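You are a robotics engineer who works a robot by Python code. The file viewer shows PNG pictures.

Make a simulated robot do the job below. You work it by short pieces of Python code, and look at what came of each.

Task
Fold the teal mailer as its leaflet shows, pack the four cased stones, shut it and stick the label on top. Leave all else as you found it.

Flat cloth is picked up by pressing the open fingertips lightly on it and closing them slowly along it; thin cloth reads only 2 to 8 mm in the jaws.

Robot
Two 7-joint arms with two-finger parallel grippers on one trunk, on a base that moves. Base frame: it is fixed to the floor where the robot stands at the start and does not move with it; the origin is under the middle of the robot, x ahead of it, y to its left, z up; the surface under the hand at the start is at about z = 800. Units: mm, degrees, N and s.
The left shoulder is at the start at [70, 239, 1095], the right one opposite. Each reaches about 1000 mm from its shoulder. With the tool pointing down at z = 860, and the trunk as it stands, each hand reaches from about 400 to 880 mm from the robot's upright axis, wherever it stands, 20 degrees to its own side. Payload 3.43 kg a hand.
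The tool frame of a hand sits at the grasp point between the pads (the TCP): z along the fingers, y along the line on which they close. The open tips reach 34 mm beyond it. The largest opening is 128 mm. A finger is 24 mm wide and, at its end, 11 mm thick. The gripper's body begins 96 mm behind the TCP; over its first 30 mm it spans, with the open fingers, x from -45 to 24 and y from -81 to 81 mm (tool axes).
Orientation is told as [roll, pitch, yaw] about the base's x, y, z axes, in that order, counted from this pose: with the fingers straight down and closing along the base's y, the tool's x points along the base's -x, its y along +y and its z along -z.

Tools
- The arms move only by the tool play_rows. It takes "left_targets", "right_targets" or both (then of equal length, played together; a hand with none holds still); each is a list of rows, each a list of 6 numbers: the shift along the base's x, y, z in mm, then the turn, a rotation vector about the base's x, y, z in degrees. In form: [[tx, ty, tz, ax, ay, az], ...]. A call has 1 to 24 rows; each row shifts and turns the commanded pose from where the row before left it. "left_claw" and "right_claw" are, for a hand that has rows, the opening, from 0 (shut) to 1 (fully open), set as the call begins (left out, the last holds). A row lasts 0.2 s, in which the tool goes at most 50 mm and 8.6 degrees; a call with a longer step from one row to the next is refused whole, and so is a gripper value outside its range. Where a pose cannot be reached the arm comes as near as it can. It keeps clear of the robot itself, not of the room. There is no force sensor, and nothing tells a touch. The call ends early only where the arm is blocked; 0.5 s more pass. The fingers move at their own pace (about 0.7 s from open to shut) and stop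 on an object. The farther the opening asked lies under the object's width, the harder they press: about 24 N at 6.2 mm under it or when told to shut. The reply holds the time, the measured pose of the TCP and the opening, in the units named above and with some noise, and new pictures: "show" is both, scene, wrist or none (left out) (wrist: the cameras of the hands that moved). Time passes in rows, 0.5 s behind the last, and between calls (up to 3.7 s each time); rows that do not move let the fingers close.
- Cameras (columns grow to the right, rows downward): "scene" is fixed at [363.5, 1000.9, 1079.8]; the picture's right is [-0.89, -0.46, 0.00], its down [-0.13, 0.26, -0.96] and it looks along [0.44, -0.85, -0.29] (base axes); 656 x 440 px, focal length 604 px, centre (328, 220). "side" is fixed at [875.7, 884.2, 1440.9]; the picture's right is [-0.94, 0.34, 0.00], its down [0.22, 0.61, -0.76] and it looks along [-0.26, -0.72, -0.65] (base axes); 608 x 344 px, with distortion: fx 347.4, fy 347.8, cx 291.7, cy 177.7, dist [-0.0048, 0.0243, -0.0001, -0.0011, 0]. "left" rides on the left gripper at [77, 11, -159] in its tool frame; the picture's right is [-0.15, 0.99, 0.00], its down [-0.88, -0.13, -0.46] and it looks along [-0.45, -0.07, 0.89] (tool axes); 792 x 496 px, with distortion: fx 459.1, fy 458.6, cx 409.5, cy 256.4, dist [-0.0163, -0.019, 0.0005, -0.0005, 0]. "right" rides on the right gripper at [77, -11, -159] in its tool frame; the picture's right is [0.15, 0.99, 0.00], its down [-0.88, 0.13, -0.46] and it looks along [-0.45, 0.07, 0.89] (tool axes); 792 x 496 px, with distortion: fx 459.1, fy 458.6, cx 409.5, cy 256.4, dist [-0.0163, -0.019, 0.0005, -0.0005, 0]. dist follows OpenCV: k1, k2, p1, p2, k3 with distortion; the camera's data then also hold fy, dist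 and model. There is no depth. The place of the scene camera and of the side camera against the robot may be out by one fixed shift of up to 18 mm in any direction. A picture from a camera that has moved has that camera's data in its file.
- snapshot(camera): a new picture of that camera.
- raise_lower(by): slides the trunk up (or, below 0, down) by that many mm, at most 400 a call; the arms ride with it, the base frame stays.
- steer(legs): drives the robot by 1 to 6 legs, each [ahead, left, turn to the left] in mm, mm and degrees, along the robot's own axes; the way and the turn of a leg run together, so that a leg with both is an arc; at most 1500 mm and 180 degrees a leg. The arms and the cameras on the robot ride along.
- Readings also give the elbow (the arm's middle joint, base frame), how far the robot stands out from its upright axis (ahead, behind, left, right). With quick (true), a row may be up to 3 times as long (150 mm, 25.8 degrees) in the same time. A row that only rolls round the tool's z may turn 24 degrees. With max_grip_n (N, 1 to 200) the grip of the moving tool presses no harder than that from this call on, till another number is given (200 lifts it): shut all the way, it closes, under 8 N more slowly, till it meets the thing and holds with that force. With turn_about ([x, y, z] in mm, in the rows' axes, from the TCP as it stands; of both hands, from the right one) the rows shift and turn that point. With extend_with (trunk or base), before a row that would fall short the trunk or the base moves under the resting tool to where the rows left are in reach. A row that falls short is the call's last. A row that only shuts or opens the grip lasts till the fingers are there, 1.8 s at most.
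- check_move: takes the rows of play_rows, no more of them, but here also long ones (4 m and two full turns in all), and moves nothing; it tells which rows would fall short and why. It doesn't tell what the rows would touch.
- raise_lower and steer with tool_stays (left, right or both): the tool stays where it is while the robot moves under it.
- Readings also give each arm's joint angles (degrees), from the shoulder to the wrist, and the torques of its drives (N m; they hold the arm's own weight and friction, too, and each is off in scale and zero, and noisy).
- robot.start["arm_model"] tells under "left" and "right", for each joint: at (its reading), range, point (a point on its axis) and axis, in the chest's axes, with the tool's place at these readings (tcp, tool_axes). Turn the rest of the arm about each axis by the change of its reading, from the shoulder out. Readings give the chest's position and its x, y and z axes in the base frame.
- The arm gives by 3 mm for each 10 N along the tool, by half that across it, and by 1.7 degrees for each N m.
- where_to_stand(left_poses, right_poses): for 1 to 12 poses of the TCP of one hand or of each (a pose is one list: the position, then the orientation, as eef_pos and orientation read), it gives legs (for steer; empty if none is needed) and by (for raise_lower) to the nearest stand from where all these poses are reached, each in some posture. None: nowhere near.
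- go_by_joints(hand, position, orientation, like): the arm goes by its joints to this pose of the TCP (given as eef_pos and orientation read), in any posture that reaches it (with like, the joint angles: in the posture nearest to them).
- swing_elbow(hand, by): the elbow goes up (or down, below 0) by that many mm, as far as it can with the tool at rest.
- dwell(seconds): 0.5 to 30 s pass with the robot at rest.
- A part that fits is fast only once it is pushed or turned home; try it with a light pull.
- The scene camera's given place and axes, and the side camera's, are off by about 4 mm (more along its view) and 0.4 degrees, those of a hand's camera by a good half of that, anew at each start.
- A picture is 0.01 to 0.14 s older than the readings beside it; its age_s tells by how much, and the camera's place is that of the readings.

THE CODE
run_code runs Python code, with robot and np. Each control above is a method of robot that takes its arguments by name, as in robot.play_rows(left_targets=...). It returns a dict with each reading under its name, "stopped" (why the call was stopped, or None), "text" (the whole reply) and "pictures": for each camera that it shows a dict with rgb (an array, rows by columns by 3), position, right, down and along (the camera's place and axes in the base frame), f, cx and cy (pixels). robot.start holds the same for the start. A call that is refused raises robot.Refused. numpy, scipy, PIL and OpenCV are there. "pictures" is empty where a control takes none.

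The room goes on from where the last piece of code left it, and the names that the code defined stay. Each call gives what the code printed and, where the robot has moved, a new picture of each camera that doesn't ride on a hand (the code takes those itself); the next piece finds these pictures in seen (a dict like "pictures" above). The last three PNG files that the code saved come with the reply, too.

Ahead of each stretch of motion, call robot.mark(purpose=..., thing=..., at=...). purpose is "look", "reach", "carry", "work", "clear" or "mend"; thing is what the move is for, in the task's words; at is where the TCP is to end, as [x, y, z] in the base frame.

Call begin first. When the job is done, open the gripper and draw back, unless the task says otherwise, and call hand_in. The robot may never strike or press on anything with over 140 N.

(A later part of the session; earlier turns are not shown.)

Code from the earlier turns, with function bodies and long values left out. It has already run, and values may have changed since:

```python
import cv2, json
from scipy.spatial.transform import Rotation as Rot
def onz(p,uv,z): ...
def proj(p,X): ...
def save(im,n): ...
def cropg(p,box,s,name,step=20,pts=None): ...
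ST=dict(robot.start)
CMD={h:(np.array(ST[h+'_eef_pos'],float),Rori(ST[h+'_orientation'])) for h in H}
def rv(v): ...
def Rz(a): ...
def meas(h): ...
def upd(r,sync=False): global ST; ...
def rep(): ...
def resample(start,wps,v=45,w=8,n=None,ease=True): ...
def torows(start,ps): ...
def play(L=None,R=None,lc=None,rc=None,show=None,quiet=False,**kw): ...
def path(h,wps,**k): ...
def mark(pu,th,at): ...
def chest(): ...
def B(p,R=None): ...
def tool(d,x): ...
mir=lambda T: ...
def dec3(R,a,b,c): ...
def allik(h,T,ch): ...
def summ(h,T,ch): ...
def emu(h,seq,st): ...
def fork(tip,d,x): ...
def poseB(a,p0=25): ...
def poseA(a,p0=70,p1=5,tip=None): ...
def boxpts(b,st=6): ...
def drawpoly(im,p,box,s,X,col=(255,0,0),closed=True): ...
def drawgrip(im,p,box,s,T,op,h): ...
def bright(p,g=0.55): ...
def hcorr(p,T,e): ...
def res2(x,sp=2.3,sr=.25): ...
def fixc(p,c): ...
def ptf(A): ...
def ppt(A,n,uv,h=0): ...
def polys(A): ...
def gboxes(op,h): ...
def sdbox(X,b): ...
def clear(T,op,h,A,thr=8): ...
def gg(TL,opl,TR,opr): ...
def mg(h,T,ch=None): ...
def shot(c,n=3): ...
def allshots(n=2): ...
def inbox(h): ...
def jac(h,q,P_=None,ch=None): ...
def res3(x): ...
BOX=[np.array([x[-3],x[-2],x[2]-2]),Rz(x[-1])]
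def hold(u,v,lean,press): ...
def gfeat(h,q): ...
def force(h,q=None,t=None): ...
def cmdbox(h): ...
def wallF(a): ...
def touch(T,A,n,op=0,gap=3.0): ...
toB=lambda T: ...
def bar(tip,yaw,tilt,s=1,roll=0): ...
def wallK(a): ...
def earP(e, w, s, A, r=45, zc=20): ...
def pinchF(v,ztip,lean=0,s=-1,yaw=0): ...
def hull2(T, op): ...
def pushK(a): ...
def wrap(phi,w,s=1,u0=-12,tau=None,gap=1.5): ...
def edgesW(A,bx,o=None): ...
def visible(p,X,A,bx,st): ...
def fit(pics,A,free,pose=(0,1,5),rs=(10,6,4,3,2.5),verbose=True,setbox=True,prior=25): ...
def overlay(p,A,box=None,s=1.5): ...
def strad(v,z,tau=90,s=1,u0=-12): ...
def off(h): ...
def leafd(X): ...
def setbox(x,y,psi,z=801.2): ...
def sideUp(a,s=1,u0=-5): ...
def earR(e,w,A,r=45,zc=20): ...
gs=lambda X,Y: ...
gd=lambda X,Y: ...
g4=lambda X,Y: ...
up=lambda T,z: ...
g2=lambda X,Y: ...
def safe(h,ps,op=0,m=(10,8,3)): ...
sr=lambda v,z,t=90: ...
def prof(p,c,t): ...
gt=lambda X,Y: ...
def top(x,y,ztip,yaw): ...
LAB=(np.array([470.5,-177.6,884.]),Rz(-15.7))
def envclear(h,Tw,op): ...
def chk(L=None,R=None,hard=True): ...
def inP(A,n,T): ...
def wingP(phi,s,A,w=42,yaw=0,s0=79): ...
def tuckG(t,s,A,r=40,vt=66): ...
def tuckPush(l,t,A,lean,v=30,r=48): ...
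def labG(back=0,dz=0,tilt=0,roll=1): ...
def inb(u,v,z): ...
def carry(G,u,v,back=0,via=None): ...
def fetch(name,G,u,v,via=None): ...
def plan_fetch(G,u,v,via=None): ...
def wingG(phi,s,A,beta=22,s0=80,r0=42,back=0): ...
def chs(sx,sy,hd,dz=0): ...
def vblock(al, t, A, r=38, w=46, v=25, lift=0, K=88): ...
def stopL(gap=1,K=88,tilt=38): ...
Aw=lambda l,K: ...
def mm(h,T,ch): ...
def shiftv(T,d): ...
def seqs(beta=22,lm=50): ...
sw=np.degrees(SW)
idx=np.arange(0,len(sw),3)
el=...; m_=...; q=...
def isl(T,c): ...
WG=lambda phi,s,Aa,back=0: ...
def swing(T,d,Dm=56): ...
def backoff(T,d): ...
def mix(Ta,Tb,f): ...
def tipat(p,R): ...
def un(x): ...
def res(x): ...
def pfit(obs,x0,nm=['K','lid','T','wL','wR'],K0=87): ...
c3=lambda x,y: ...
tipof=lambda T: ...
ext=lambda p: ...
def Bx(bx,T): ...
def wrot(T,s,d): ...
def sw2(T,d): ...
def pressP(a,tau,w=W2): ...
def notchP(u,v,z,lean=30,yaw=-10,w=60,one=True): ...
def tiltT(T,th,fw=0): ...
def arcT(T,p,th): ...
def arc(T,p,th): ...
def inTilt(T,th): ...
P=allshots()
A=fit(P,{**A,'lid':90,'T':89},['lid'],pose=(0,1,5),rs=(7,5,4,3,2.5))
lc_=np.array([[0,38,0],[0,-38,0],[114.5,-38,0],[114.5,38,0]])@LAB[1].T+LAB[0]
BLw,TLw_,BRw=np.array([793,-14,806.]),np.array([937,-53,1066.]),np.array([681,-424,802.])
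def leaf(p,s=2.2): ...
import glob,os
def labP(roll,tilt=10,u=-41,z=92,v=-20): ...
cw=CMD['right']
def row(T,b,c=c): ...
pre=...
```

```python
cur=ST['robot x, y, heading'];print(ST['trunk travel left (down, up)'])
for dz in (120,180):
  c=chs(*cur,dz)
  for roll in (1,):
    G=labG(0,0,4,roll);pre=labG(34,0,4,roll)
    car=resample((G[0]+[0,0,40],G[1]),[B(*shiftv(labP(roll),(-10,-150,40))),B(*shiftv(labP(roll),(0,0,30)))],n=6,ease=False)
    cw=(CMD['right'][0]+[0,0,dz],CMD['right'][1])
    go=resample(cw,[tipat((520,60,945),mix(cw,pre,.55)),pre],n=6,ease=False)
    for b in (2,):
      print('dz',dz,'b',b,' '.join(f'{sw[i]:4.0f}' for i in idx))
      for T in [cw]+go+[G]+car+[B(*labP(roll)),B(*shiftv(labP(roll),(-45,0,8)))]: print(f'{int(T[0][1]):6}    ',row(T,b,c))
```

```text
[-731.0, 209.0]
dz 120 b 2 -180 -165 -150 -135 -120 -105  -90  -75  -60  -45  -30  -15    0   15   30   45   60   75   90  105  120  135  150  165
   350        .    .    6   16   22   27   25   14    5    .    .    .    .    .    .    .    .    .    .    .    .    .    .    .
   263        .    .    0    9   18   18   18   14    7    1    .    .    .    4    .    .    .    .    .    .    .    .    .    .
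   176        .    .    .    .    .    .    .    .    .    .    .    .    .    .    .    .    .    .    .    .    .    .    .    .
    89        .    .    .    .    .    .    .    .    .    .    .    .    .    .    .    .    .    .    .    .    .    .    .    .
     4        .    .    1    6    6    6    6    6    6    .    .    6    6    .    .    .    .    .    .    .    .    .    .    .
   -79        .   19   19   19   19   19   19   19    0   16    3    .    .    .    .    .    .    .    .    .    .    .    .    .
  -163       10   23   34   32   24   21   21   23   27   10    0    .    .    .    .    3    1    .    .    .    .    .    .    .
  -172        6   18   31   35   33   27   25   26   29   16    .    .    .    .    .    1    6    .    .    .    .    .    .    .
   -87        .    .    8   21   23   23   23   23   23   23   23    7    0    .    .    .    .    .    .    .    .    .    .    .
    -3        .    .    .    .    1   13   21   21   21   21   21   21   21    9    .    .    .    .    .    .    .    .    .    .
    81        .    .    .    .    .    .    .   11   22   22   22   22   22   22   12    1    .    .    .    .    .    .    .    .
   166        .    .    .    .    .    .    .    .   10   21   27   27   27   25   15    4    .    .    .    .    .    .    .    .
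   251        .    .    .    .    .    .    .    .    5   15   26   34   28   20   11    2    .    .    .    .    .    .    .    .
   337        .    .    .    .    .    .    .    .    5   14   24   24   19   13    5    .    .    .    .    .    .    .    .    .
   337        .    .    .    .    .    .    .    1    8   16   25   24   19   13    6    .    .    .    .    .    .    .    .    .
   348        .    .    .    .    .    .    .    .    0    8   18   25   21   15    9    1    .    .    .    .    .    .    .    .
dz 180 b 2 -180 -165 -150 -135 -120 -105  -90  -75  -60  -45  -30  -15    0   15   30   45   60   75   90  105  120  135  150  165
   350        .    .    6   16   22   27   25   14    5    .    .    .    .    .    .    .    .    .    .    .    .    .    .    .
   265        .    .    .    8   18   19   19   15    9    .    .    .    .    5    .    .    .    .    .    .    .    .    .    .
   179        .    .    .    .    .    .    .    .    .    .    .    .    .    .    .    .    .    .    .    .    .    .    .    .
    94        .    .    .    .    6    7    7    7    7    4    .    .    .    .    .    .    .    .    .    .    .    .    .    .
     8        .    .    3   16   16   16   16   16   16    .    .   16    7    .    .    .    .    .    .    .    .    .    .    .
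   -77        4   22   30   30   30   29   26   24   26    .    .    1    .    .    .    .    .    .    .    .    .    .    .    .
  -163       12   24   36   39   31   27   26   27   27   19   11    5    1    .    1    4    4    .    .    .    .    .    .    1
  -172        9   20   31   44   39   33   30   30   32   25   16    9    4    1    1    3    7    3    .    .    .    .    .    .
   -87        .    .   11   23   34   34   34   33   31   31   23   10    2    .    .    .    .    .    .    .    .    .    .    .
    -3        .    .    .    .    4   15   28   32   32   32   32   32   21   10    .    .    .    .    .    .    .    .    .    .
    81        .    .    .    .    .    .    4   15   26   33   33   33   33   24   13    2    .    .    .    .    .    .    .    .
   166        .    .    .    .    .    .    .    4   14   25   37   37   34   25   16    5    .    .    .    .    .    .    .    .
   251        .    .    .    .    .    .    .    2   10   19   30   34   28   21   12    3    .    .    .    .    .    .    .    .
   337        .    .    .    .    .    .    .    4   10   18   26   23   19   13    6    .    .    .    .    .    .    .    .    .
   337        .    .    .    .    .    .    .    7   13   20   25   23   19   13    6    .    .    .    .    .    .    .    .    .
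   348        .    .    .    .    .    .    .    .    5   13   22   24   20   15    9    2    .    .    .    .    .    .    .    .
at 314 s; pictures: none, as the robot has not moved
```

```python
def rowq(T,b,c,j):
    a=allik('right',T,c)
    return 'out' if a is None else ' '.join(f'{a[0][b][i][j]:4.0f}' if a[1][b][i]>0 else '   .' for i in idx)
dz=180;c=chs(*cur,dz);roll=1
for j in (4,5,6):
    print('joint',j+1,'  ',' '.join(f'{sw[i]:4.0f}' for i in idx))
    for T in [cw]+go+[G]+car+[B(*labP(roll))]: print(f'{int(T[0][1]):6}    ',rowq(T,2,c,j))
q,m_,el=allik('right',pre,c);print([(int(sw[i]),el[i].round().astype(int).tolist()) for i in idx[:14]])
```

```text
joint 5    -180 -165 -150 -135 -120 -105  -90  -75  -60  -45  -30  -15    0   15   30   45   60   75   90  105  120  135  150  165
   350        .    .  -95 -101 -107 -113 -120 -129 -139    .    .    .    .    .    .    .    .    .    .    .    .    .    .    .
   265        .    .    . -137 -137 -139 -143 -148 -155    .    .    .    .  156    .    .    .    .    .    .    .    .    .    .
   179        .    .    .    .    .    .    .    .    .    .    .    .    .    .    .    .    .    .    .    .    .    .    .    .
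    94        .    .    .    .  158  155  154  154  156  160    .    .    .    .    .    .    .    .    .    .    .    .    .    .
     8        .    .  134  130  128  127  129  134  144    .    . -148 -135    .    .    .    .    .    .    .    .    .    .    .
   -77      123  116  110  106  101   97   93   87  -29    .    .  -98    .    .    .    .    .    .    .    .    .    .    .    .
  -163      114  105   97   89   80   68   52   24  -14  -46  -65  -77  -87    . -103 -112 -122    .    .    .    .    .    .  125
  -172      122  113  104   96   88   78   65   44    8  -33  -59  -74  -85  -93 -101 -110 -119 -129    .    .    .    .    .    .
   -87        .    .  120  113  107  101   95   89   81   62  -18  -70  -84    .    .    .    .    .    .    .    .    .    .    .
    -3        .    .    .    .  128  120  113  108  103   98   93   87   71  -69    .    .    .    .    .    .    .    .    .    .
    81        .    .    .    .    .    .  132  123  116  111  106  101   97   93   85  -73    .    .    .    .    .    .    .    .
   166        .    .    .    .    .    .    .  137  127  119  113  107  102   97   91   82    .    .    .    .    .    .    .    .
   251        .    .    .    .    .    .    .  147  135  125  117  109  102   95   87   75    .    .    .    .    .    .    .    .
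   337        .    .    .    .    .    .    .  154  141  129  119  110  101   91   81    .    .    .    .    .    .    .    .    .
   337        .    .    .    .    .    .    .  154  141  129  118  108   98   88   76    .    .    .    .    .    .    .    .    .
joint 6    -180 -165 -150 -135 -120 -105  -90  -75  -60  -45  -30  -15    0   15   30   45   60   75   90  105  120  135  150  165
   350        .    .   41   54   67   79   90  101  110    .    .    .    .    .    .    .    .    .    .    .    .    .    .    .
   265        .    .    .   63   73   82   91  100  106    .    .    .    .  107    .    .    .    .    .    .    .    .    .    .
   179        .    .    .    .    .    .    .    .    .    .    .    .    .    .    .    .    .    .    .    .    .    .    .    .
    94        .    .    .    .   97   91   84   78   72   66    .    .    .    .    .    .    .    .    .    .    .    .    .    .
     8        .    .   99   88   77   65   53   42   33    .    .   31   40    .    .    .    .    .    .    .    .    .    .    .
   -77      105   93   81   68   54   41   27   13    2    .    .   42    .    .    .    .    .    .    .    .    .    .    .    .
  -163      103   91   79   66   54   42   31   23   22   29   39   51   63    .   88  100  111    .    .    .    .    .    .  114
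  -172      106   95   84   71   59   47   35   25   19   22   31   42   54   67   79   91  102  112    .    .    .    .    .    .
   -87        .    .  104   92   80   67   53   40   26   14    7   17   31    .    .    .    .    .    .    .    .    .    .    .
    -3        .    .    .    .  111  100   87   75   62   48   35   21    8    7    .    .    .    .    .    .    .    .    .    .
    81        .    .    .    .    .    .  111  100   89   76   63   50   37   23   10    4    .    .    .    .    .    .    .    .
   166        .    .    .    .    .    .    .  111  101   90   78   66   53   40   27   13    .    .    .    .    .    .    .    .
   251        .    .    .    .    .    .    .  113  105   96   85   74   62   49   37   25    .    .    .    .    .    .    .    .
   337        .    .    .    .    .    .    .  111  105   97   88   77   67   56   44    .    .    .    .    .    .    .    .    .
   337        .    .    .    .    .    .    .  108  102   95   86   76   66   55   45    .    .    .    .    .    .    .    .    .
joint 7    -180 -165 -150 -135 -120 -105  -90  -75  -60  -45  -30  -15    0   15   30   45   60   75   90  105  120  135  150  165
   350        .    .  -53  -56  -59  -64  -70  -77  -86    .    .    .    .    .    .    .    .    .    .    .    .    .    .    .
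   265        .    .    .  -15  -26  -37  -48  -60  -73    .    .    .    . -148    .    .    .    .    .    .    .    .    .    .
   179        .    .    .    .    .    .    .    .    .    .    .    .    .    .    .    .    .    .    .    .    .    .    .    .
    94        .    .    .    .   -5  -19  -32  -46  -60  -75    .    .    .    .    .    .    .    .    .    .    .    .    .    .
     8        .    .   13    3   -6  -16  -26  -39  -57    .    . -146 -165    .    .    .    .    .    .    .    .    .    .    .
   -77       36   30   24   20   16   13   11   11  121    .    .  171    .    .    .    .    .    .    .    .    .    .    .    .
  -163       56   52   50   49   50   55   66   87  119  145  157  163  165    .  163  159  154    .    .    .    .    .    .   63
  -172       61   55   51   49   49   51   56   71  100  135  154  162  165  166  164  161  156  149    .    .    .    .    .    .
   -87        .    .   44   38   33   30   28   27   29   42  116  162  170    .    .    .    .    .    .    .    .    .    .    .
    -3        .    .    .    .   38   30   24   19   15   12   10   10   20  154    .    .    .    .    .    .    .    .    .    .
    81        .    .    .    .    .    .   29   21   14    9    4    0   -3   -5   -4  148    .    .    .    .    .    .    .    .
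   166        .    .    .    .    .    .    .   23   14    7    1   -4   -7  -10  -12  -10    .    .    .    .    .    .    .    .
   251        .    .    .    .    .    .    .   26   16    8    1   -4   -7  -10  -10   -6    .    .    .    .    .    .    .    .
   337        .    .    .    .    .    .    .   28   18   10    4   -1   -4   -5   -4    .    .    .    .    .    .    .    .    .
   337        .    .    .    .    .    .    .   31   22   14    8    4    2    1    3    .    .    .    .    .    .    .    .    .
[(-180, [229, -275, 1190]), (-165, [161, -280, 1187]), (-150, [95, -268, 1179]), (-135, [34, -239, 1166]), (-119, [-17, -197, 1149]), (-105, [-54, -144, 1128]), (-90, [-75, -82, 1107]), (-75, [-79, -18, 1085]), (-59, [-65, 46, 1064]), (-45, [-34, 104, 1047]), (-29, [11, 153, 1033]), (-14, [68, 190, 1025]), (0, [133, 211, 1021]), (14, [201, 216, 1024])]
at 314 s; pictures: none, as the robot has not moved
```

```python
print([onz(P[3],np.array([q]),0).round().tolist() if True else 0 for q in ((600,130),(560,200),(600,300))])
def pressL(u,v,z=77,tilt=50,yaw=35): return bar((u,v,z),yaw,tilt,1)
def labseq(roll,st,midf=.6):
    sx,sy,hd,dz=st;Q=Rz(hd-cur[2]);ride=lambda T:(Q@(T[0]-[cur[0],cur[1],0])+[sx,sy,dz],Q@T[1])
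    c0=ride((CMD['right'][0]+[0,0,45],CMD['right'][1]));G=labG(0,0,4,roll);pre=labG(34,0,4,roll)
    go=resample(c0,[(pre[0]+[-10,40,30],pre[1])],n=6,ease=False)+[pre]
    car=[G,(G[0]+[0,0,40],G[1])]+resample((G[0]+[0,0,40],G[1]),[B(*shiftv(labP(roll),(-10,-150,40))),B(*shiftv(labP(roll),(0,0,30)))],n=6,ease=False)+[B(*labP(roll)),B(*shiftv(labP(roll),(-45,0,8)))]
    return [c0]+go+car
for st in [(-45,329,-3.6,0),(-45,230,-3.6,0),(-95,230,-3.6,0),(-95,330,-3.6,0),(-60,250,-15,0),(-60,350,-15,0),(-110,300,-15,0),(-110,300,-15,-100),(-60,300,-15,-100),(-60,200,-3.6,-100)]:
    c=chs(*st)
    print(st,[emu('right',labseq(roll,st),st)['text'][:75].replace('right hand would fall short: ','') for roll in (1,-1)],'L',[mm('left',B(*pressL(45,-20,77,t,y)),c) for t,y in ((50,0),(50,35),(40,55))])
```

```text
Traceback (most recent call last):
  File "code157", line 1, in <module>
    print([onz(P[3],np.array([q]),0).round().tolist() if True else 0 for q in ((600,130),(560,200),(600,300))])
           ~~~^^^^^^^^^^^^^^^^^^^^^^
  File "code3", line 13, in onz
    o,d=ray(p,uv); return o+d*(z-o[2])/d[2]
        ~~~^^^^^^
  File "code3", line 10, in ray
    n=cv2.undistortPoints(np.array([[uv]],float),K(p),D(p))[0,0]
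      ~~~~~~~~~~~~~~~~~~~^^^^^^^^^^^^^^^^^^^^^^^^^^^^^^^^^^
cv2.error: OpenCV(4.12.0) /io/opencv/modules/core/src/matrix_transform.cpp:181: error: (-215:Assertion failed) _src.dims() <= 2 && esz <= 32 in function 'transpose'
at 314 s; pictures: none, as the robot has not moved
```

```python
print([onz(P[3],q,0).round().tolist() for q in ((600,130),(560,200),(600,300))])
def pressL(u,v,z=77,tilt=50,yaw=35): return bar((u,v,z),yaw,tilt,1)
def labseq(roll,st,midf=.6):
    sx,sy,hd,dz=st;Q=Rz(hd-cur[2]);ride=lambda T:(Q@(T[0]-[cur[0],cur[1],0])+[sx,sy,dz],Q@T[1])
    c0=ride((CMD['right'][0]+[0,0,45],CMD['right'][1]));G=labG(0,0,4,roll);pre=labG(34,0,4,roll)
    go=resample(c0,[(pre[0]+[-10,40,30],pre[1])],n=6,ease=False)+[pre]
    car=[G,(G[0]+[0,0,40],G[1])]+resample((G[0]+[0,0,40],G[1]),[B(*shiftv(labP(roll),(-10,-150,40))),B(*shiftv(labP(roll),(0,0,30)))],n=6,ease=False)+[B(*labP(roll)),B(*shiftv(labP(roll),(-45,0,8)))]
    return [c0]+go+car
for st in [(-45,329,-3.6,0),(-45,230,-3.6,0),(-95,230,-3.6,0),(-95,330,-3.6,0),(-60,250,-15,0),(-60,350,-15,0),(-110,300,-15,0),(-110,300,-15,-100),(-60,300,-15,-100),(-60,200,-3.6,-100)]:
    c=chs(*st)
    print(st,[emu('right',labseq(roll,st),st)['text'].replace('right hand would fall short: ','')[:85] for roll in (1,-1)],'L',[mm('left',B(*pressL(45,-20,77,t,y)),c) for t,y in ((50,0),(50,35),(40,55))])
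```

```text
[[-2011.0, -406.0, 0.0], [-1093.0, 46.0, 0.0], [-694.0, 572.0, 0.0]]
(-45, 329, -3.6, 0) ['row 4, 5, 6, 7, 8, 9, 10, 11, 12, 13, 14, 15 (row 4: joint 5 at its end (1 is at the ', 'row 5, 6, 7, 8, 9, 10, 11, 12, 13, 14 (row 5: joint 3, 6 at its end (1 is at the shou'] L ['out', '47/47', '44/53']
(-45, 230, -3.6, 0) ['row 4, 5, 6, 7, 8, 9, 10, 11, 12, 13 (row 4: joint 3, 5 at its end (1 is at the shoul', 'row 5, 6, 7, 8, 9, 10, 11, 12, 13 (row 5: joint 3, 6 at its end (1 is at the shoulder'] L ['out', '41/56', '57/58']
(-95, 230, -3.6, 0) ['row 4, 5, 6, 7, 8, 9, 10, 11, 12, 13 (row 4: joint 5 at its end (1 is at the shoulder', 'row 6, 7, 8, 9, 10, 11, 12, 13 (row 6: joint 3, 6 at its end (1 is at the shoulder); '] L ['out', '30/49', '58/58']
(-95, 330, -3.6, 0) ['row 4, 5, 6, 7, 8, 9, 10, 11, 12, 13, 14, 15 (row 4: joint 5 at its end (1 is at the ', 'row 6, 7, 8, 9, 10, 11, 12, 13, 14 (row 6: joint 3, 5, 6 at its end (1 is at the shou'] L ['out', '37/40', '48/48']
(-60, 250, -15, 0) ['row 4, 5, 6, 7, 8, 9, 10, 11, 12, 13, 14, 16, 17, 18 (row 4: joint 5 at its end (1 is', 'row 6, 7, 8, 9, 10, 11, 12, 13, 16, 17, 18 (row 6: joint 3, 5, 6 at its end (1 is at '] L ['21/37', '46/65', '50/51']
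(-60, 350, -15, 0) ['row 4, 5, 6, 7, 8, 9, 10, 11, 12, 13, 14, 15, 16, 17, 18 (row 4: joint 5 at its end (', 'row 6, 7, 8, 9, 10, 11, 12, 13, 14 (row 6: joint 3, 5 at its end (1 is at the shoulde'] L ['17/35', '56/61', '37/53']
(-110, 300, -15, 0) ['row 4, 5, 6, 7, 8, 9, 10, 11, 12, 13, 14, 15, 16, 17, 18 (row 4: joint 5 at its end (', 'row 6, 7, 8, 9, 10, 11, 12, 13, 14, 16, 17, 18 (row 6: joint 3, 5 at its end (1 is at'] L ['out', '41/60', '56/63']
(-110, 300, -15, -100) ['row 5, 6, 7, 8, 9, 10, 11, 12, 13, 14, 15, 16, 17, 18 (row 5: joint 5 at its end (1 i', 'row 6, 7, 8, 9, 10, 11, 12, 13, 16, 17, 18 (row 6: joint 3, 5 at its end (1 is at the'] L ['out', '48/59', '57/57']
(-60, 300, -15, -100) ['row 5, 6, 7, 8, 9, 10, 11, 12, 13, 14, 15, 16, 17 (row 5: joint 5 at its end (1 is at', 'row 6, 7, 8, 9, 10, 11, 12, 13, 16, 17 (row 6: joint 3, 5, 6 at its end (1 is at the '] L ['17/36', '57/62', '46/46']
(-60, 200, -3.6, -100) ['row 4, 5, 6, 7, 8, 9, 10, 11, 12, 16, 17, 18 (row 4: joint 4, 5 at its end (1 is at t', 'row 6, 7, 8, 9, 10, 11, 12, 16, 17, 18 (row 6: joint 3, 4, 6 at its end (1 is at the '] L ['out', '43/56', '55/55']
at 314 s; pictures: scene, side
```

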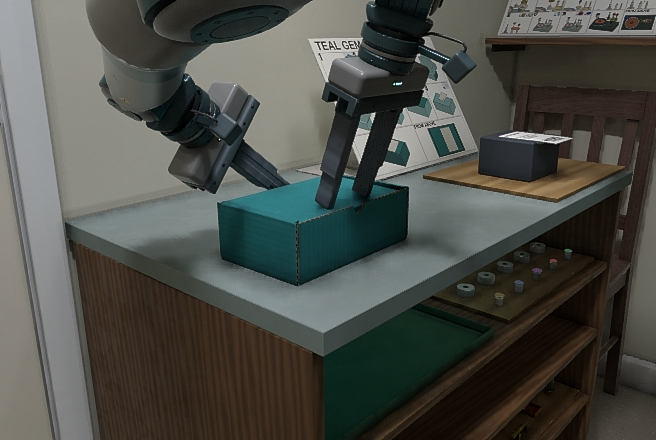

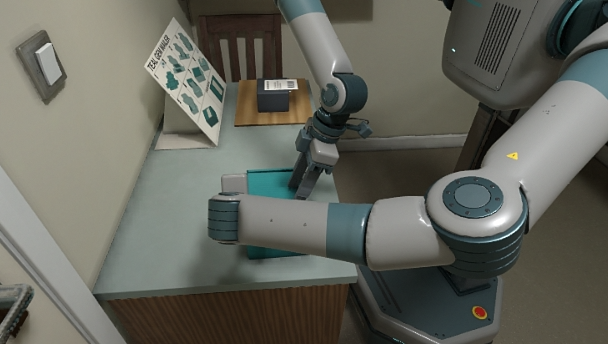

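```python
def ang(a,b): return np.degrees(Rot.from_matrix(a.T@b).magnitude())
def labseq2(roll,st,psi,el,rho,f=.7):
    sx,sy,hd,dz=st;Q=Rz(hd-cur[2]);ride=lambda T:(Q@(T[0]-[cur[0],cur[1],0])+[sx,sy,dz],Q@T[1])
    c0=ride((CMD['right'][0]+[0,0,45],CMD['right'][1]));G=labG(0,0,4,roll);pre=labG(40,0,4,roll)
    a,e=np.radians([psi-15,el]);d=np.array([np.cos(a)*np.cos(e),np.sin(a)*np.cos(e),-np.sin(e)]);Rv=tool(d,(0,0,-1));Rv=rv(d*rho)@Rv
    W0=c0[0]-215*c0[1][:,2];W1=pre[0]-215*pre[1][:,2];via=(W0+(W1-W0)*f+215*d,Rv)
    go=resample(c0,[via],n=4,ease=False)+resample(via,[pre],n=4,ease=False)
    car=[G,(G[0]+[0,0,40],G[1])]+resample((G[0]+[0,0,40],G[1]),[B(*shiftv(labP(roll),(-10,-150,40))),B(*shiftv(labP(roll),(0,0,30)))],n=5,ease=False)+[B(*labP(roll)),B(*shiftv(labP(roll),(-45,0,8)))]
    return [c0]+go+car,ang(c0[1],Rv)+ang(Rv,pre[1]),via
import itertools,time
t0=time.time();good=[]
for st in [(-95,230,-3.6,0),(-110,300,-15,0),(-95,130,-3.6,0)]:
    for roll in (1,-1):
        for psi,el,f in [(35,35,.7),(60,30,.7),(45,15,.8),(30,45,1.0),(60,10,.6)]:
            S_,tot,via=labseq2(roll,st,psi,el,45*roll,f);t=emu('right',S_,st)['text'].replace('right hand would fall short: ','')
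            print(st,roll,psi,el,f,round(tot),via[0].round(),t[:90])
print(time.time()-t0)
```

```text
(-95, 230, -3.6, 0) 1 35 35 0.7 115 [429.  71. 854.] row 4, 5, 6, 7, 8, 9, 10, 11, 12, 13, 14, 15, 16, 17, 18 (row 4: joint 5 at its end (1 is 
(-95, 230, -3.6, 0) 1 60 30 0.7 140 [395. 143. 869.] row 12, 13, 14, 15, 16, 17, 18 (row 12: the arm would meet the robot's body; short by 92.0
(-95, 230, -3.6, 0) 1 45 15 0.8 131 [425.  76. 896.] row 4, 5, 6, 7, 8, 9, 10, 11, 12, 13, 14, 15, 16, 17, 18 (row 4: joint 5 at its end (1 is 
(-95, 230, -3.6, 0) 1 30 45 1.0 110 [355. -65. 749.] row 4, 5, 6, 7, 8, 12, 13, 14, 15, 16, 17, 18 (row 4: joint 5 at its end (1 is at the shou
(-95, 230, -3.6, 0) 1 60 10 0.6 149 [432. 199. 965.] row 12, 13, 14, 15, 16, 17, 18 (row 12: the arm would meet the robot's body; short by 96.0
(-95, 230, -3.6, 0) -1 35 35 0.7 137 [429.  71. 854.] row 4, 5, 6, 7, 8, 9, 10, 11, 12, 13, 14 (row 4: joint 3, 5 at its end (1 is at the should
(-95, 230, -3.6, 0) -1 60 30 0.7 172 [395. 143. 869.] row 4, 5, 6, 7, 8, 9, 10, 11, 12, 13, 14 (row 4: joint 5 at its end (1 is at the shoulder)
(-95, 230, -3.6, 0) -1 45 15 0.8 156 [425.  76. 896.] row 4, 5, 6, 7, 8, 9, 10, 11, 12, 13, 14 (row 4: joint 3, 5 at its end (1 is at the should
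(-95, 230, -3.6, 0) -1 30 45 1.0 133 [355. -65. 749.] row 4, 5, 6, 7, 8, 9, 10, 11, 12, 13, 14 (row 4: joint 5 at its end (1 is at the shoulder)
(-95, 230, -3.6, 0) -1 60 10 0.6 180 [432. 199. 965.] row 4, 5, 6, 7, 8, 9, 10, 11, 12, 13, 14 (row 4: joint 3, 5 at its end (1 is at the should
(-110, 300, -15, 0) 1 35 35 0.7 115 [424.  63. 854.] row 12, 13, 14, 15, 16, 17, 18 (row 12: the arm would meet the robot's body; short by 48.0
(-110, 300, -15, 0) 1 60 30 0.7 145 [391. 134. 869.] row 12, 13, 14, 15, 16, 17, 18 (row 12: the arm would meet the robot's body; short by 59.0
(-110, 300, -15, 0) 1 45 15 0.8 134 [422.  71. 896.] row 12, 13, 14, 15, 16, 17, 18 (row 12: the arm would meet the robot's body; short by 56.0
(-110, 300, -15, 0) 1 30 45 1.0 109 [355. -65. 749.] row 12, 13, 14, 15, 16, 17, 18 (row 12: the arm would meet the robot's body; short by 56.0
(-110, 300, -15, 0) 1 60 10 0.6 153 [426. 188. 965.] row 12, 13, 14, 15, 16, 17, 18 (row 12: the arm would meet the robot's body; short by 48.0
(-110, 300, -15, 0) -1 35 35 0.7 147 [424.  63. 854.] row 4, 5, 6, 7, 8, 9, 10, 11, 12, 13, 14, 16, 17, 18 (row 4: joint 5 at its end (1 is at t
(-110, 300, -15, 0) -1 60 30 0.7 182 [391. 134. 869.] row 4, 5, 6, 7, 8, 9, 10, 11, 12, 13, 14, 15, 16, 17, 18 (row 4: joint 5 at its end (1 is 
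(-110, 300, -15, 0) -1 45 15 0.8 164 [422.  71. 896.] row 4, 5, 6, 7, 8, 9, 10, 11, 12, 13, 14, 16, 17, 18 (row 4: joint 5 at its end (1 is at t
(-110, 300, -15, 0) -1 30 45 1.0 143 [355. -65. 749.] row 4, 5, 6, 7, 8, 9, 10, 11, 12, 13, 14, 15, 16, 17, 18 (row 4: joint 5 at its end (1 is 
(-110, 300, -15, 0) -1 60 10 0.6 188 [426. 188. 965.] row 4, 5, 6, 7, 8, 9, 10, 11, 12, 13, 14, 16, 17, 18 (row 4: joint 5 at its end (1 is at t
(-95, 130, -3.6, 0) 1 35 35 0.7 115 [429.  41. 854.] row 5, 6, 7, 8, 9, 10, 11, 12, 13, 14, 15, 16, 17, 18 (row 5: joint 5 at its end (1 is at 
(-95, 130, -3.6, 0) 1 60 30 0.7 140 [395. 113. 869.] row 9, 10, 11, 12, 13, 14, 15, 16, 17, 18 (row 9: the arm would meet the robot's body; sho
(-95, 130, -3.6, 0) 1 45 15 0.8 131 [425.  56. 896.] row 4, 5, 6, 7, 8, 9, 10, 11, 12, 13, 14, 15, 16, 17, 18 (row 4: joint 5 at its end (1 is 
(-95, 130, -3.6, 0) 1 30 45 1.0 110 [355. -65. 749.] row 4, 5, 6, 7, 8, 9, 10, 11, 12, 13, 14, 15, 16, 17, 18 (row 4: joint 5 at its end (1 is 
(-95, 130, -3.6, 0) 1 60 10 0.6 149 [432. 159. 965.] row 4, 5, 6, 7, 8, 9, 10, 11, 12, 13, 14, 15, 16, 17, 18 (row 4: joint 5 at its end (1 is 
(-95, 130, -3.6, 0) -1 35 35 0.7 137 [429.  41. 854.] row 5, 6, 7, 8, 9, 10, 11, 12, 13, 16, 17, 18 (row 5: joint 3, 5 at its end (1 is at the s
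(-95, 130, -3.6, 0) -1 60 30 0.7 172 [395. 113. 869.] row 4, 5, 6, 7, 8, 9, 10, 11, 12, 13, 16, 17, 18 (row 4: joint 5 at its end (1 is at the s
(-95, 130, -3.6, 0) -1 45 15 0.8 156 [425.  56. 896.] row 4, 5, 6, 7, 8, 9, 10, 11, 12, 13, 16, 17, 18 (row 4: joint 3, 5 at its end (1 is at th
(-95, 130, -3.6, 0) -1 30 45 1.0 133 [355. -65. 749.] row 4, 5, 6, 7, 8, 9, 10, 11, 12, 13, 16, 17, 18 (row 4: joint 3, 5 at its end (1 is at th
(-95, 130, -3.6, 0) -1 60 10 0.6 180 [432. 159. 965.] row 4, 5, 6, 7, 8, 9, 10, 11, 12, 13, 16, 17, 18 (row 4: joint 3, 5 at its end (1 is at th
33.11882042884827
at 314 s; pictures: scene, side
```

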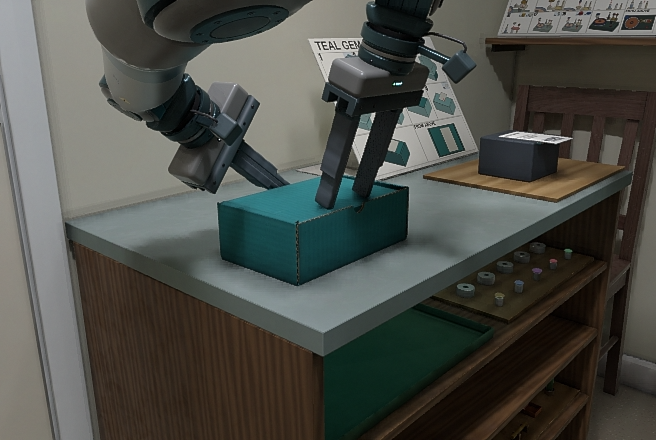

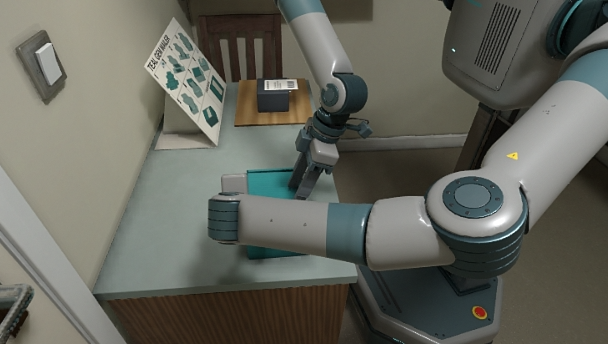

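```python
def inLab(psi,depth=14,roll=1):
    a=np.radians(psi);d=np.array([np.cos(a),np.sin(a),0]);return fork((depth,depth*np.tan(a)/2,0),d,roll*np.array([-np.sin(a),np.cos(a),0]))
def comp(F_,T): return (F_[0]+F_[1]@T[0],F_[1]@T[1])
def pitchF(p,R,t,piv=7): Q=rv(np.array([0,t,0.]));return (np.array(p,float)+R@(np.array([piv,0,0])-Q@[piv,0,0]),R@Q)
def pick2(psi,back=0,dz=0,tilt=5): T=backoff(comp(pitchF(LAB[0],LAB[1],tilt),inLab(psi)),back);return (T[0]+[0,0,dz],T[1])
def place2(psi,d=(0,0,0),tilt=10): return B(*shiftv(comp(pitchF((-56,-20,91),np.eye(3),tilt),inLab(psi)),d))
def labseq3(st,psi,vpsi=None):
    sx,sy,hd,dz=st;Q=Rz(hd-cur[2]);ride=lambda T:(Q@(T[0]-[cur[0],cur[1],0])+[sx,sy,dz],Q@T[1])
    c0=ride((CMD['right'][0]+[0,0,45],CMD['right'][1]));G=pick2(psi);pre=pick2(psi,45)
    via=(c0[0]*.45+pre[0]*.55+[0,0,25],Rz(vpsi or 0)@mix(c0,pre,.5))
    go=resample(c0,[via],n=4,ease=False)+resample(via,[pre],n=4,ease=False)
    up=pick2(psi,0,40);car=[G,up]+resample(up,[place2(psi,(-10,-150,40)),place2(psi,(0,0,30))],n=5,ease=False)+[place2(psi),backoff(place2(psi,(0,0,6)),45)]
    return [c0]+go+car
t0=time.time()
for st in [(104.4,319.9,-3.6,0),(104.4,319.9,-3.6,120),(0,326,-3.6,0),(-60,330,-3.6,0),(0,220,-3.6,0),(-60,220,-3.6,0),(-50,300,-15,0),(-50,300,-15,-120),(-50,220,-3.6,-120)]:
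    for psi in (25,45):
        print(st,psi,[emu('right',labseq3(st,psi,vp),st)['text'].replace('right hand would fall short: ','').split('; short')[0][-70:] for vp in (0,25)])
print(time.time()-t0)
```

```text
(104.4, 319.9, -3.6, 0) 25 [', 14, 15, 16, 17, 18 (row 4: joint 4 at its end (1 is at the shoulder)', '6, 7, 15, 16, 17, 18 (row 4: joint 4 at its end (1 is at the shoulder)']
(104.4, 319.9, -3.6, 0) 45 ['row 4, 5, 6, 7, 8, 9 (row 4: joint 4 at its end (1 is at the shoulder)', '1, 12, 13, 14, 15 (row 6: joint 3, 7 at its end (1 is at the shoulder)']
(104.4, 319.9, -3.6, 120) 25 ['7, 15, 16, 17, 18 (row 4: joint 4, 5 at its end (1 is at the shoulder)', "row 15, 16, 17, 18 (row 15: the arm would meet the robot's body"]
(104.4, 319.9, -3.6, 120) 45 ['every row is in reach', 'every row is in reach']
(0, 326, -3.6, 0) 25 ['6, 15, 16, 17, 18 (row 5: joint 4, 5 at its end (1 is at the shoulder)', "row 15, 16, 17, 18 (row 15: the arm would meet the robot's body"]
(0, 326, -3.6, 0) 45 ['every row is in reach', 'row 6 (row 6: joint 7 at its end (1 is at the shoulder)']
(-60, 330, -3.6, 0) 25 ["row 15, 16, 17, 18 (row 15: the arm would meet the robot's body", "row 15, 16, 17, 18 (row 15: the arm would meet the robot's body"]
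(-60, 330, -3.6, 0) 45 ['every row is in reach', 'every row is in reach']
(0, 220, -3.6, 0) 25 ['4, 15, 16, 17, 18 (row 5: joint 4, 5 at its end (1 is at the shoulder)', "row 14, 15, 16, 17, 18 (row 14: the arm would meet the robot's body"]
(0, 220, -3.6, 0) 45 ["row 16, 17, 18 (row 16: the arm would meet the robot's body", 'every row is in reach']
(-60, 220, -3.6, 0) 25 ["row 14, 15, 16, 17, 18 (row 14: the arm would meet the robot's body", "row 14, 15, 16, 17, 18 (row 14: the arm would meet the robot's body"]
(-60, 220, -3.6, 0) 45 ["row 16, 17, 18 (row 16: the arm would meet the robot's body", 'every row is in reach']
(-50, 300, -15, 0) 25 ["row 15, 16, 17, 18 (row 15: the arm would meet the robot's body", "row 15, 16, 17, 18 (row 15: the arm would meet the robot's body"]
(-50, 300, -15, 0) 45 ['every row is in reach', 'every row is in reach']
(-50, 300, -15, -120) 25 ["row 14, 15, 16, 17, 18 (row 14: the arm would meet the robot's body", "row 14, 15, 16, 17, 18 (row 14: the arm would meet the robot's body"]
(-50, 300, -15, -120) 45 ['row 16, 17 (row 16: the arm would meet the other arm', 'row 16, 17 (row 16: the arm would meet the other arm']
(-50, 220, -3.6, -120) 25 [', 14, 15, 16, 17, 18 (row 5: joint 4 at its end (1 is at the shoulder)', "row 14, 15, 16, 17, 18 (row 14: the arm would meet the robot's body"]
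(-50, 220, -3.6, -120) 45 ["row 16, 17, 18 (row 16: the arm would meet the robot's body", 'every row is in reach']
55.00494360923767
at 314 s; pictures: scene, side
```

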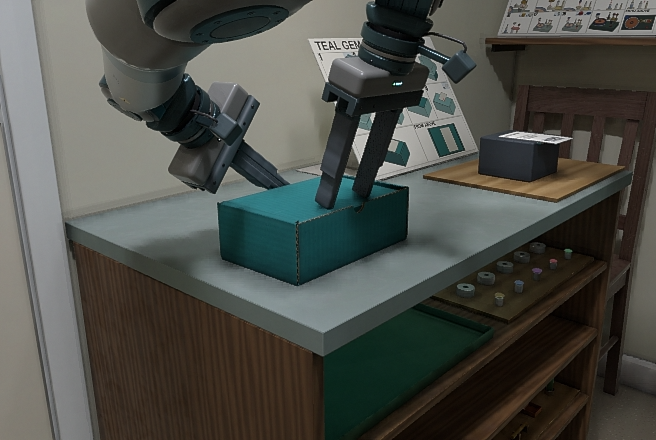

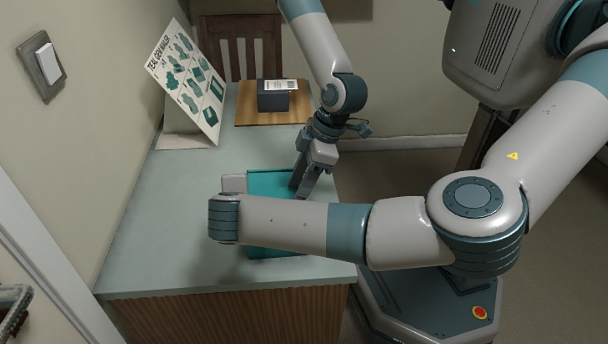

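```python
def labseq4(st,psi,vpsi=12):
    c0=(CMD['right'][0]+[0,0,st[3]],CMD['right'][1]);G=pick2(psi);pre=pick2(psi,45)
    via=(c0[0]*.45+pre[0]*.55+[0,0,10],Rz(vpsi)@mix(c0,pre,.5))
    go=resample(c0,[via],n=4,ease=False)+resample(via,[pre],n=4,ease=False)
    up=pick2(psi,0,40);car=[G,up]+resample(up,[place2(psi,(-10,-150,40)),place2(psi,(0,0,30))],n=5,ease=False)+[place2(psi),backoff(place2(psi,(0,0,6)),45)]
    return go+car
for dz in (110,140,170):
    for psi in (40,45,50):
        st=(*cur,dz);print(dz,psi,emu('right',labseq4(st,psi),st)['text'].replace('right hand would fall short: ','').split('; short')[0][-90:])
S_=labseq4((*cur,140),45)
print([envclear('right',T,30) for T in S_]);print([clear(toB(T),30,'right',A,15) for T in S_])
T=inLab(45);print([(T[0]+T[1]@np.array([x,0,34])).round(1).tolist() for x in (-12,12)])
```

```text
110 40 every row is in reach
110 45 every row is in reach
110 50 every row is in reach
140 40 every row is in reach
140 45 every row is in reach
140 50 every row is in reach
170 40 every row is in reach
170 45 every row is in reach
170 50 every row is in reach
[(349, 385, 187), (307, 288, 165), (281, 193, 144), (276, 113, 125), (276, 65, 107), (278, 37, 86), (281, 3, 48), (286, 16, 12), (254, 2, 9), (265, 11, 49), (257, 31, 53), (249, 70, 57), (254, 126, 62), (300, 195, 61), (343, 272, 54), (335, 269, 24), (349, 264, 36)]
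[{}, {}, {}, {}, {}, {}, {}, {}, {'B:table': 9.2}, {}, {}, {}, {}, {}, {}, {'f:F': -5.3, 'f:lid': -5.2, 'f:T': -3.3, 'B:table': 24.2}, {'f:F': 3.2, 'f:lid': 7.5, 'f:T': 7.4}]
[[22.5, -1.5, 0.0], [5.5, 15.5, 0.0]]
at 314 s; pictures: scene, side
```

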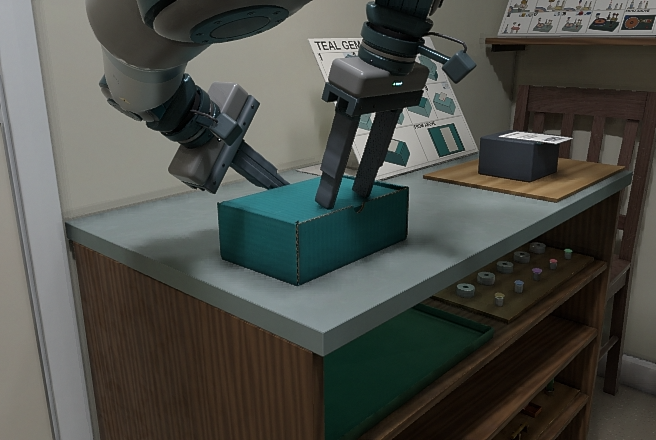

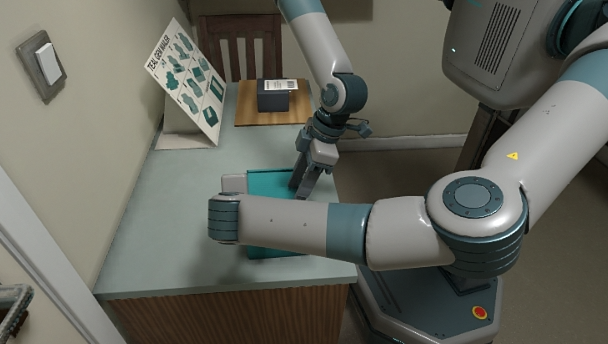

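```python
mark('clear',"mailer's lid",CMD['right'][0]+[0,0,120])
r=robot.raise_lower(by=120);upd(r);print(r['stopped'])
for h in CMD: CMD[h]=(CMD[h][0]+[0,0,120],CMD[h][1])
rep()
P=allshots();A=fit(P,A,['K','lid'],pose=(0,1,5),rs=(4,3,2.5))
save(cropg(P[2],(190,140,440,310),4,None),'/tmp/a.png');save(overlay(P[1],A,s=1.2),'/tmp/c.png');save(overlay(P[0],A,s=1.2),'/tmp/b.png')
```

```text
None
left [ 791.   322.7 1001.2] [-52.1  -0.1 -13.8] open 0.0 err [ 1.  -0.5  0.1] 0.2 q [72, 28, -93, 66, 135, -56, 5]
right [ 661.8  348.  1026.3] [  0.  -20.  -14.3] open 60.2 err [-1.1 -2.6  0. ] 0.1 q [101, -1, -123, 105, -107, 65, -57]
box [713.2 337.1 801.2] [  0.    0.  -14.4] {'K': (92.6, 0.2), 'lid': (86.8, 0.4)} n [55, 198, 282, 113] med 0.56
at 317 s; pictures: scene, side, a.png, c.png, b.png
```

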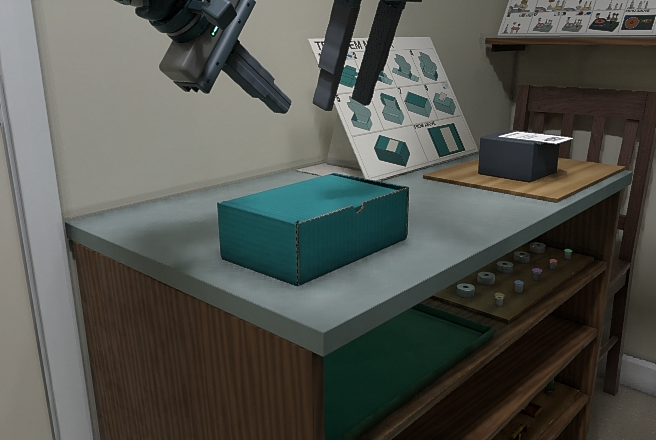

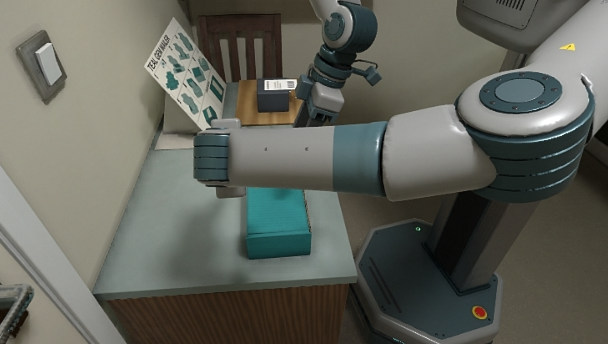

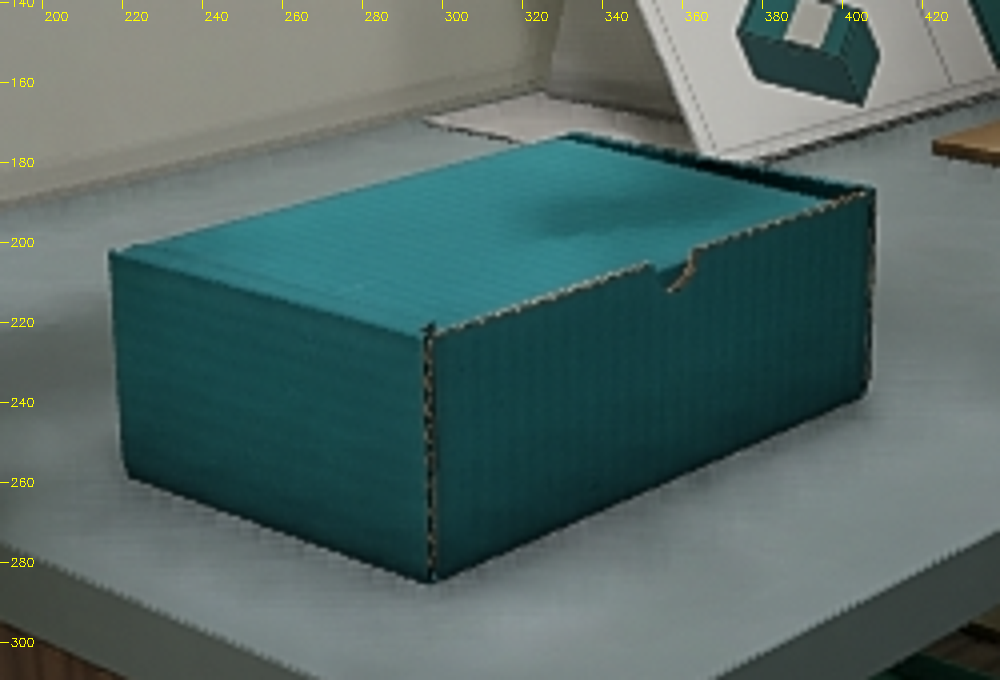

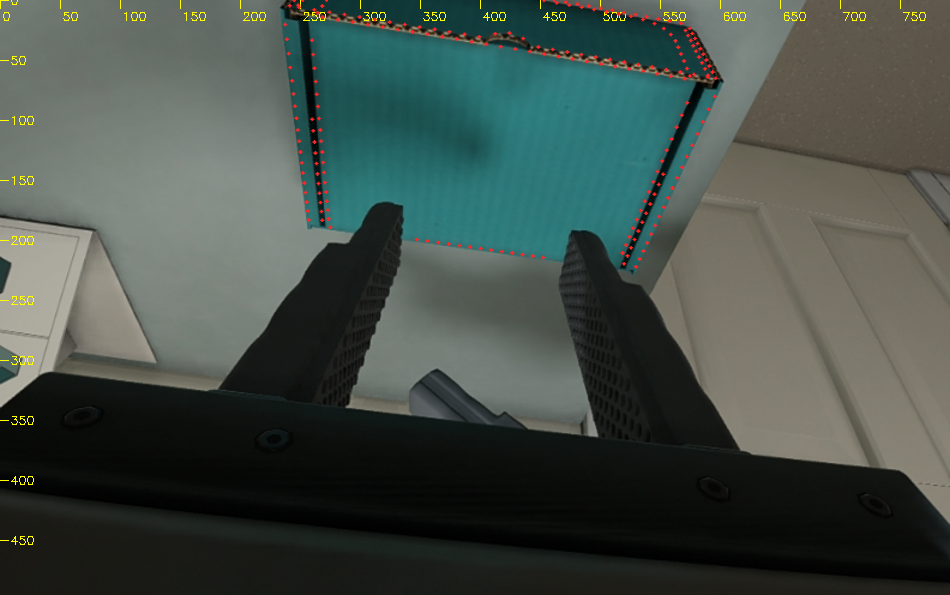

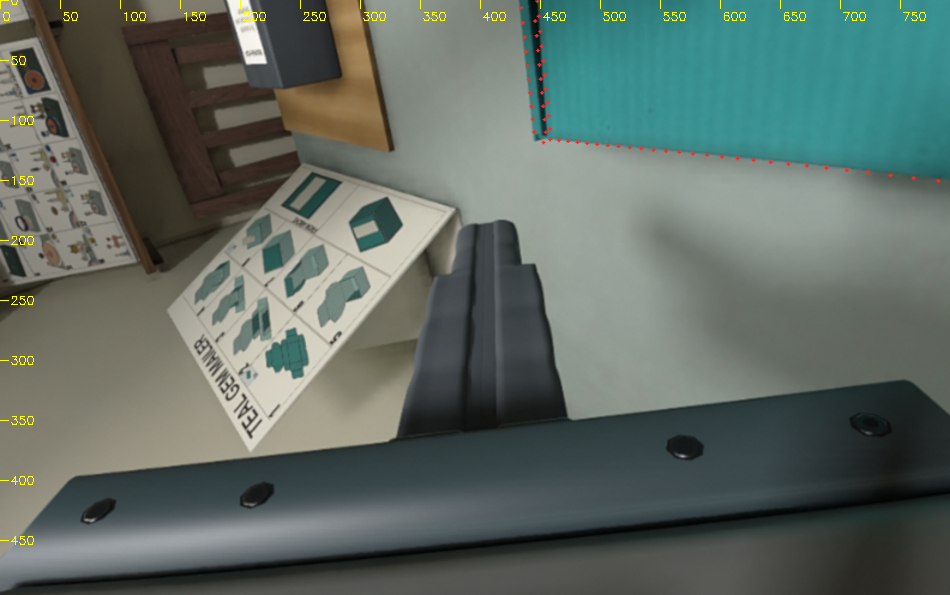

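```python
BOX[0]=np.array([712.3,338.0,801.2]);BOX[1]=Rz(-14.4);A['K']=91;A['lid']=91.3;A['T']=88
PSI=42
def pick3(back=0,dz=0,tilt=7,depth=12): T=backoff(comp(pitchF(LAB[0],LAB[1],tilt),inLab(PSI,depth)),back);return (T[0]+[0,0,dz],T[1])
c0=CMD['right'];pre=pick3(48,22)
via=(c0[0]*.45+pre[0]*.55+[0,0,10],Rz(12)@mix(c0,pre,.5))
pR=path('right',[via,(pre[0]+[-6,20,22],mix(via,pre,.93)),pre],v=45,w=8.3)
print(len(pR),[envclear('right',T,30) for T in pR[-6:]],[k for k in (clear(toB(T),30,'right',A,15) for T in pR) if k],min(gg(meas('left'),0,T,60) for T in pR))
safe('right',pR,34,m=(20,15,15))
up=pick3(0,40);tail=[pick3(),up]+resample(up,[place2(PSI,(-10,-150,40)),place2(PSI,(0,0,30))],n=5,ease=False)+[place2(PSI)]
print(robot.check_move(right_targets=torows(CMD['right'],pR[::-1][::2][::-1]+tail))['text'][:200]);chk(R=pR)
mark('reach','label',pick3()[0]);play(R=pR,rc=26);print(ST['right_elbow'])
P=allshots()
save(cropg(P[1],(150,0,650,400),2,None,pts=lc_),'/tmp/c.png');save(cropg(P[2],(470,90,656,200),5,None,pts=lc_),'/tmp/a.png');save(cropg(P[3],(235,45,375,135),7,None,pts=lc_),'/tmp/b.png')
```

```text
16 [(294, 82, 118), (299, 57, 110), (305, 35, 94), (311, 33, 79), (310, 29, 58), (298, 19, 39)] [] 83
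env right [279  19  39]
every row is in reach
every row is in reach
left [ 789.1  323.  1001.1] [-51.8  -0.2 -13.8] open 0.0 err [-0.9 -0.2 -0. ] 0.3 q [72, 28, -93, 65, 135, -57, 4]
right [ 409.9 -214.8  914.8] [ 84.5   4.7 -64.2] open 26.6 err [-0.5 -2.7  2. ] 0.4 q [-45, 70, -18, 91, -140, -57, -76]
[46.5, -316.6, 1240.0]
at 323 s; pictures: scene, side, c.png, a.png, b.png
```

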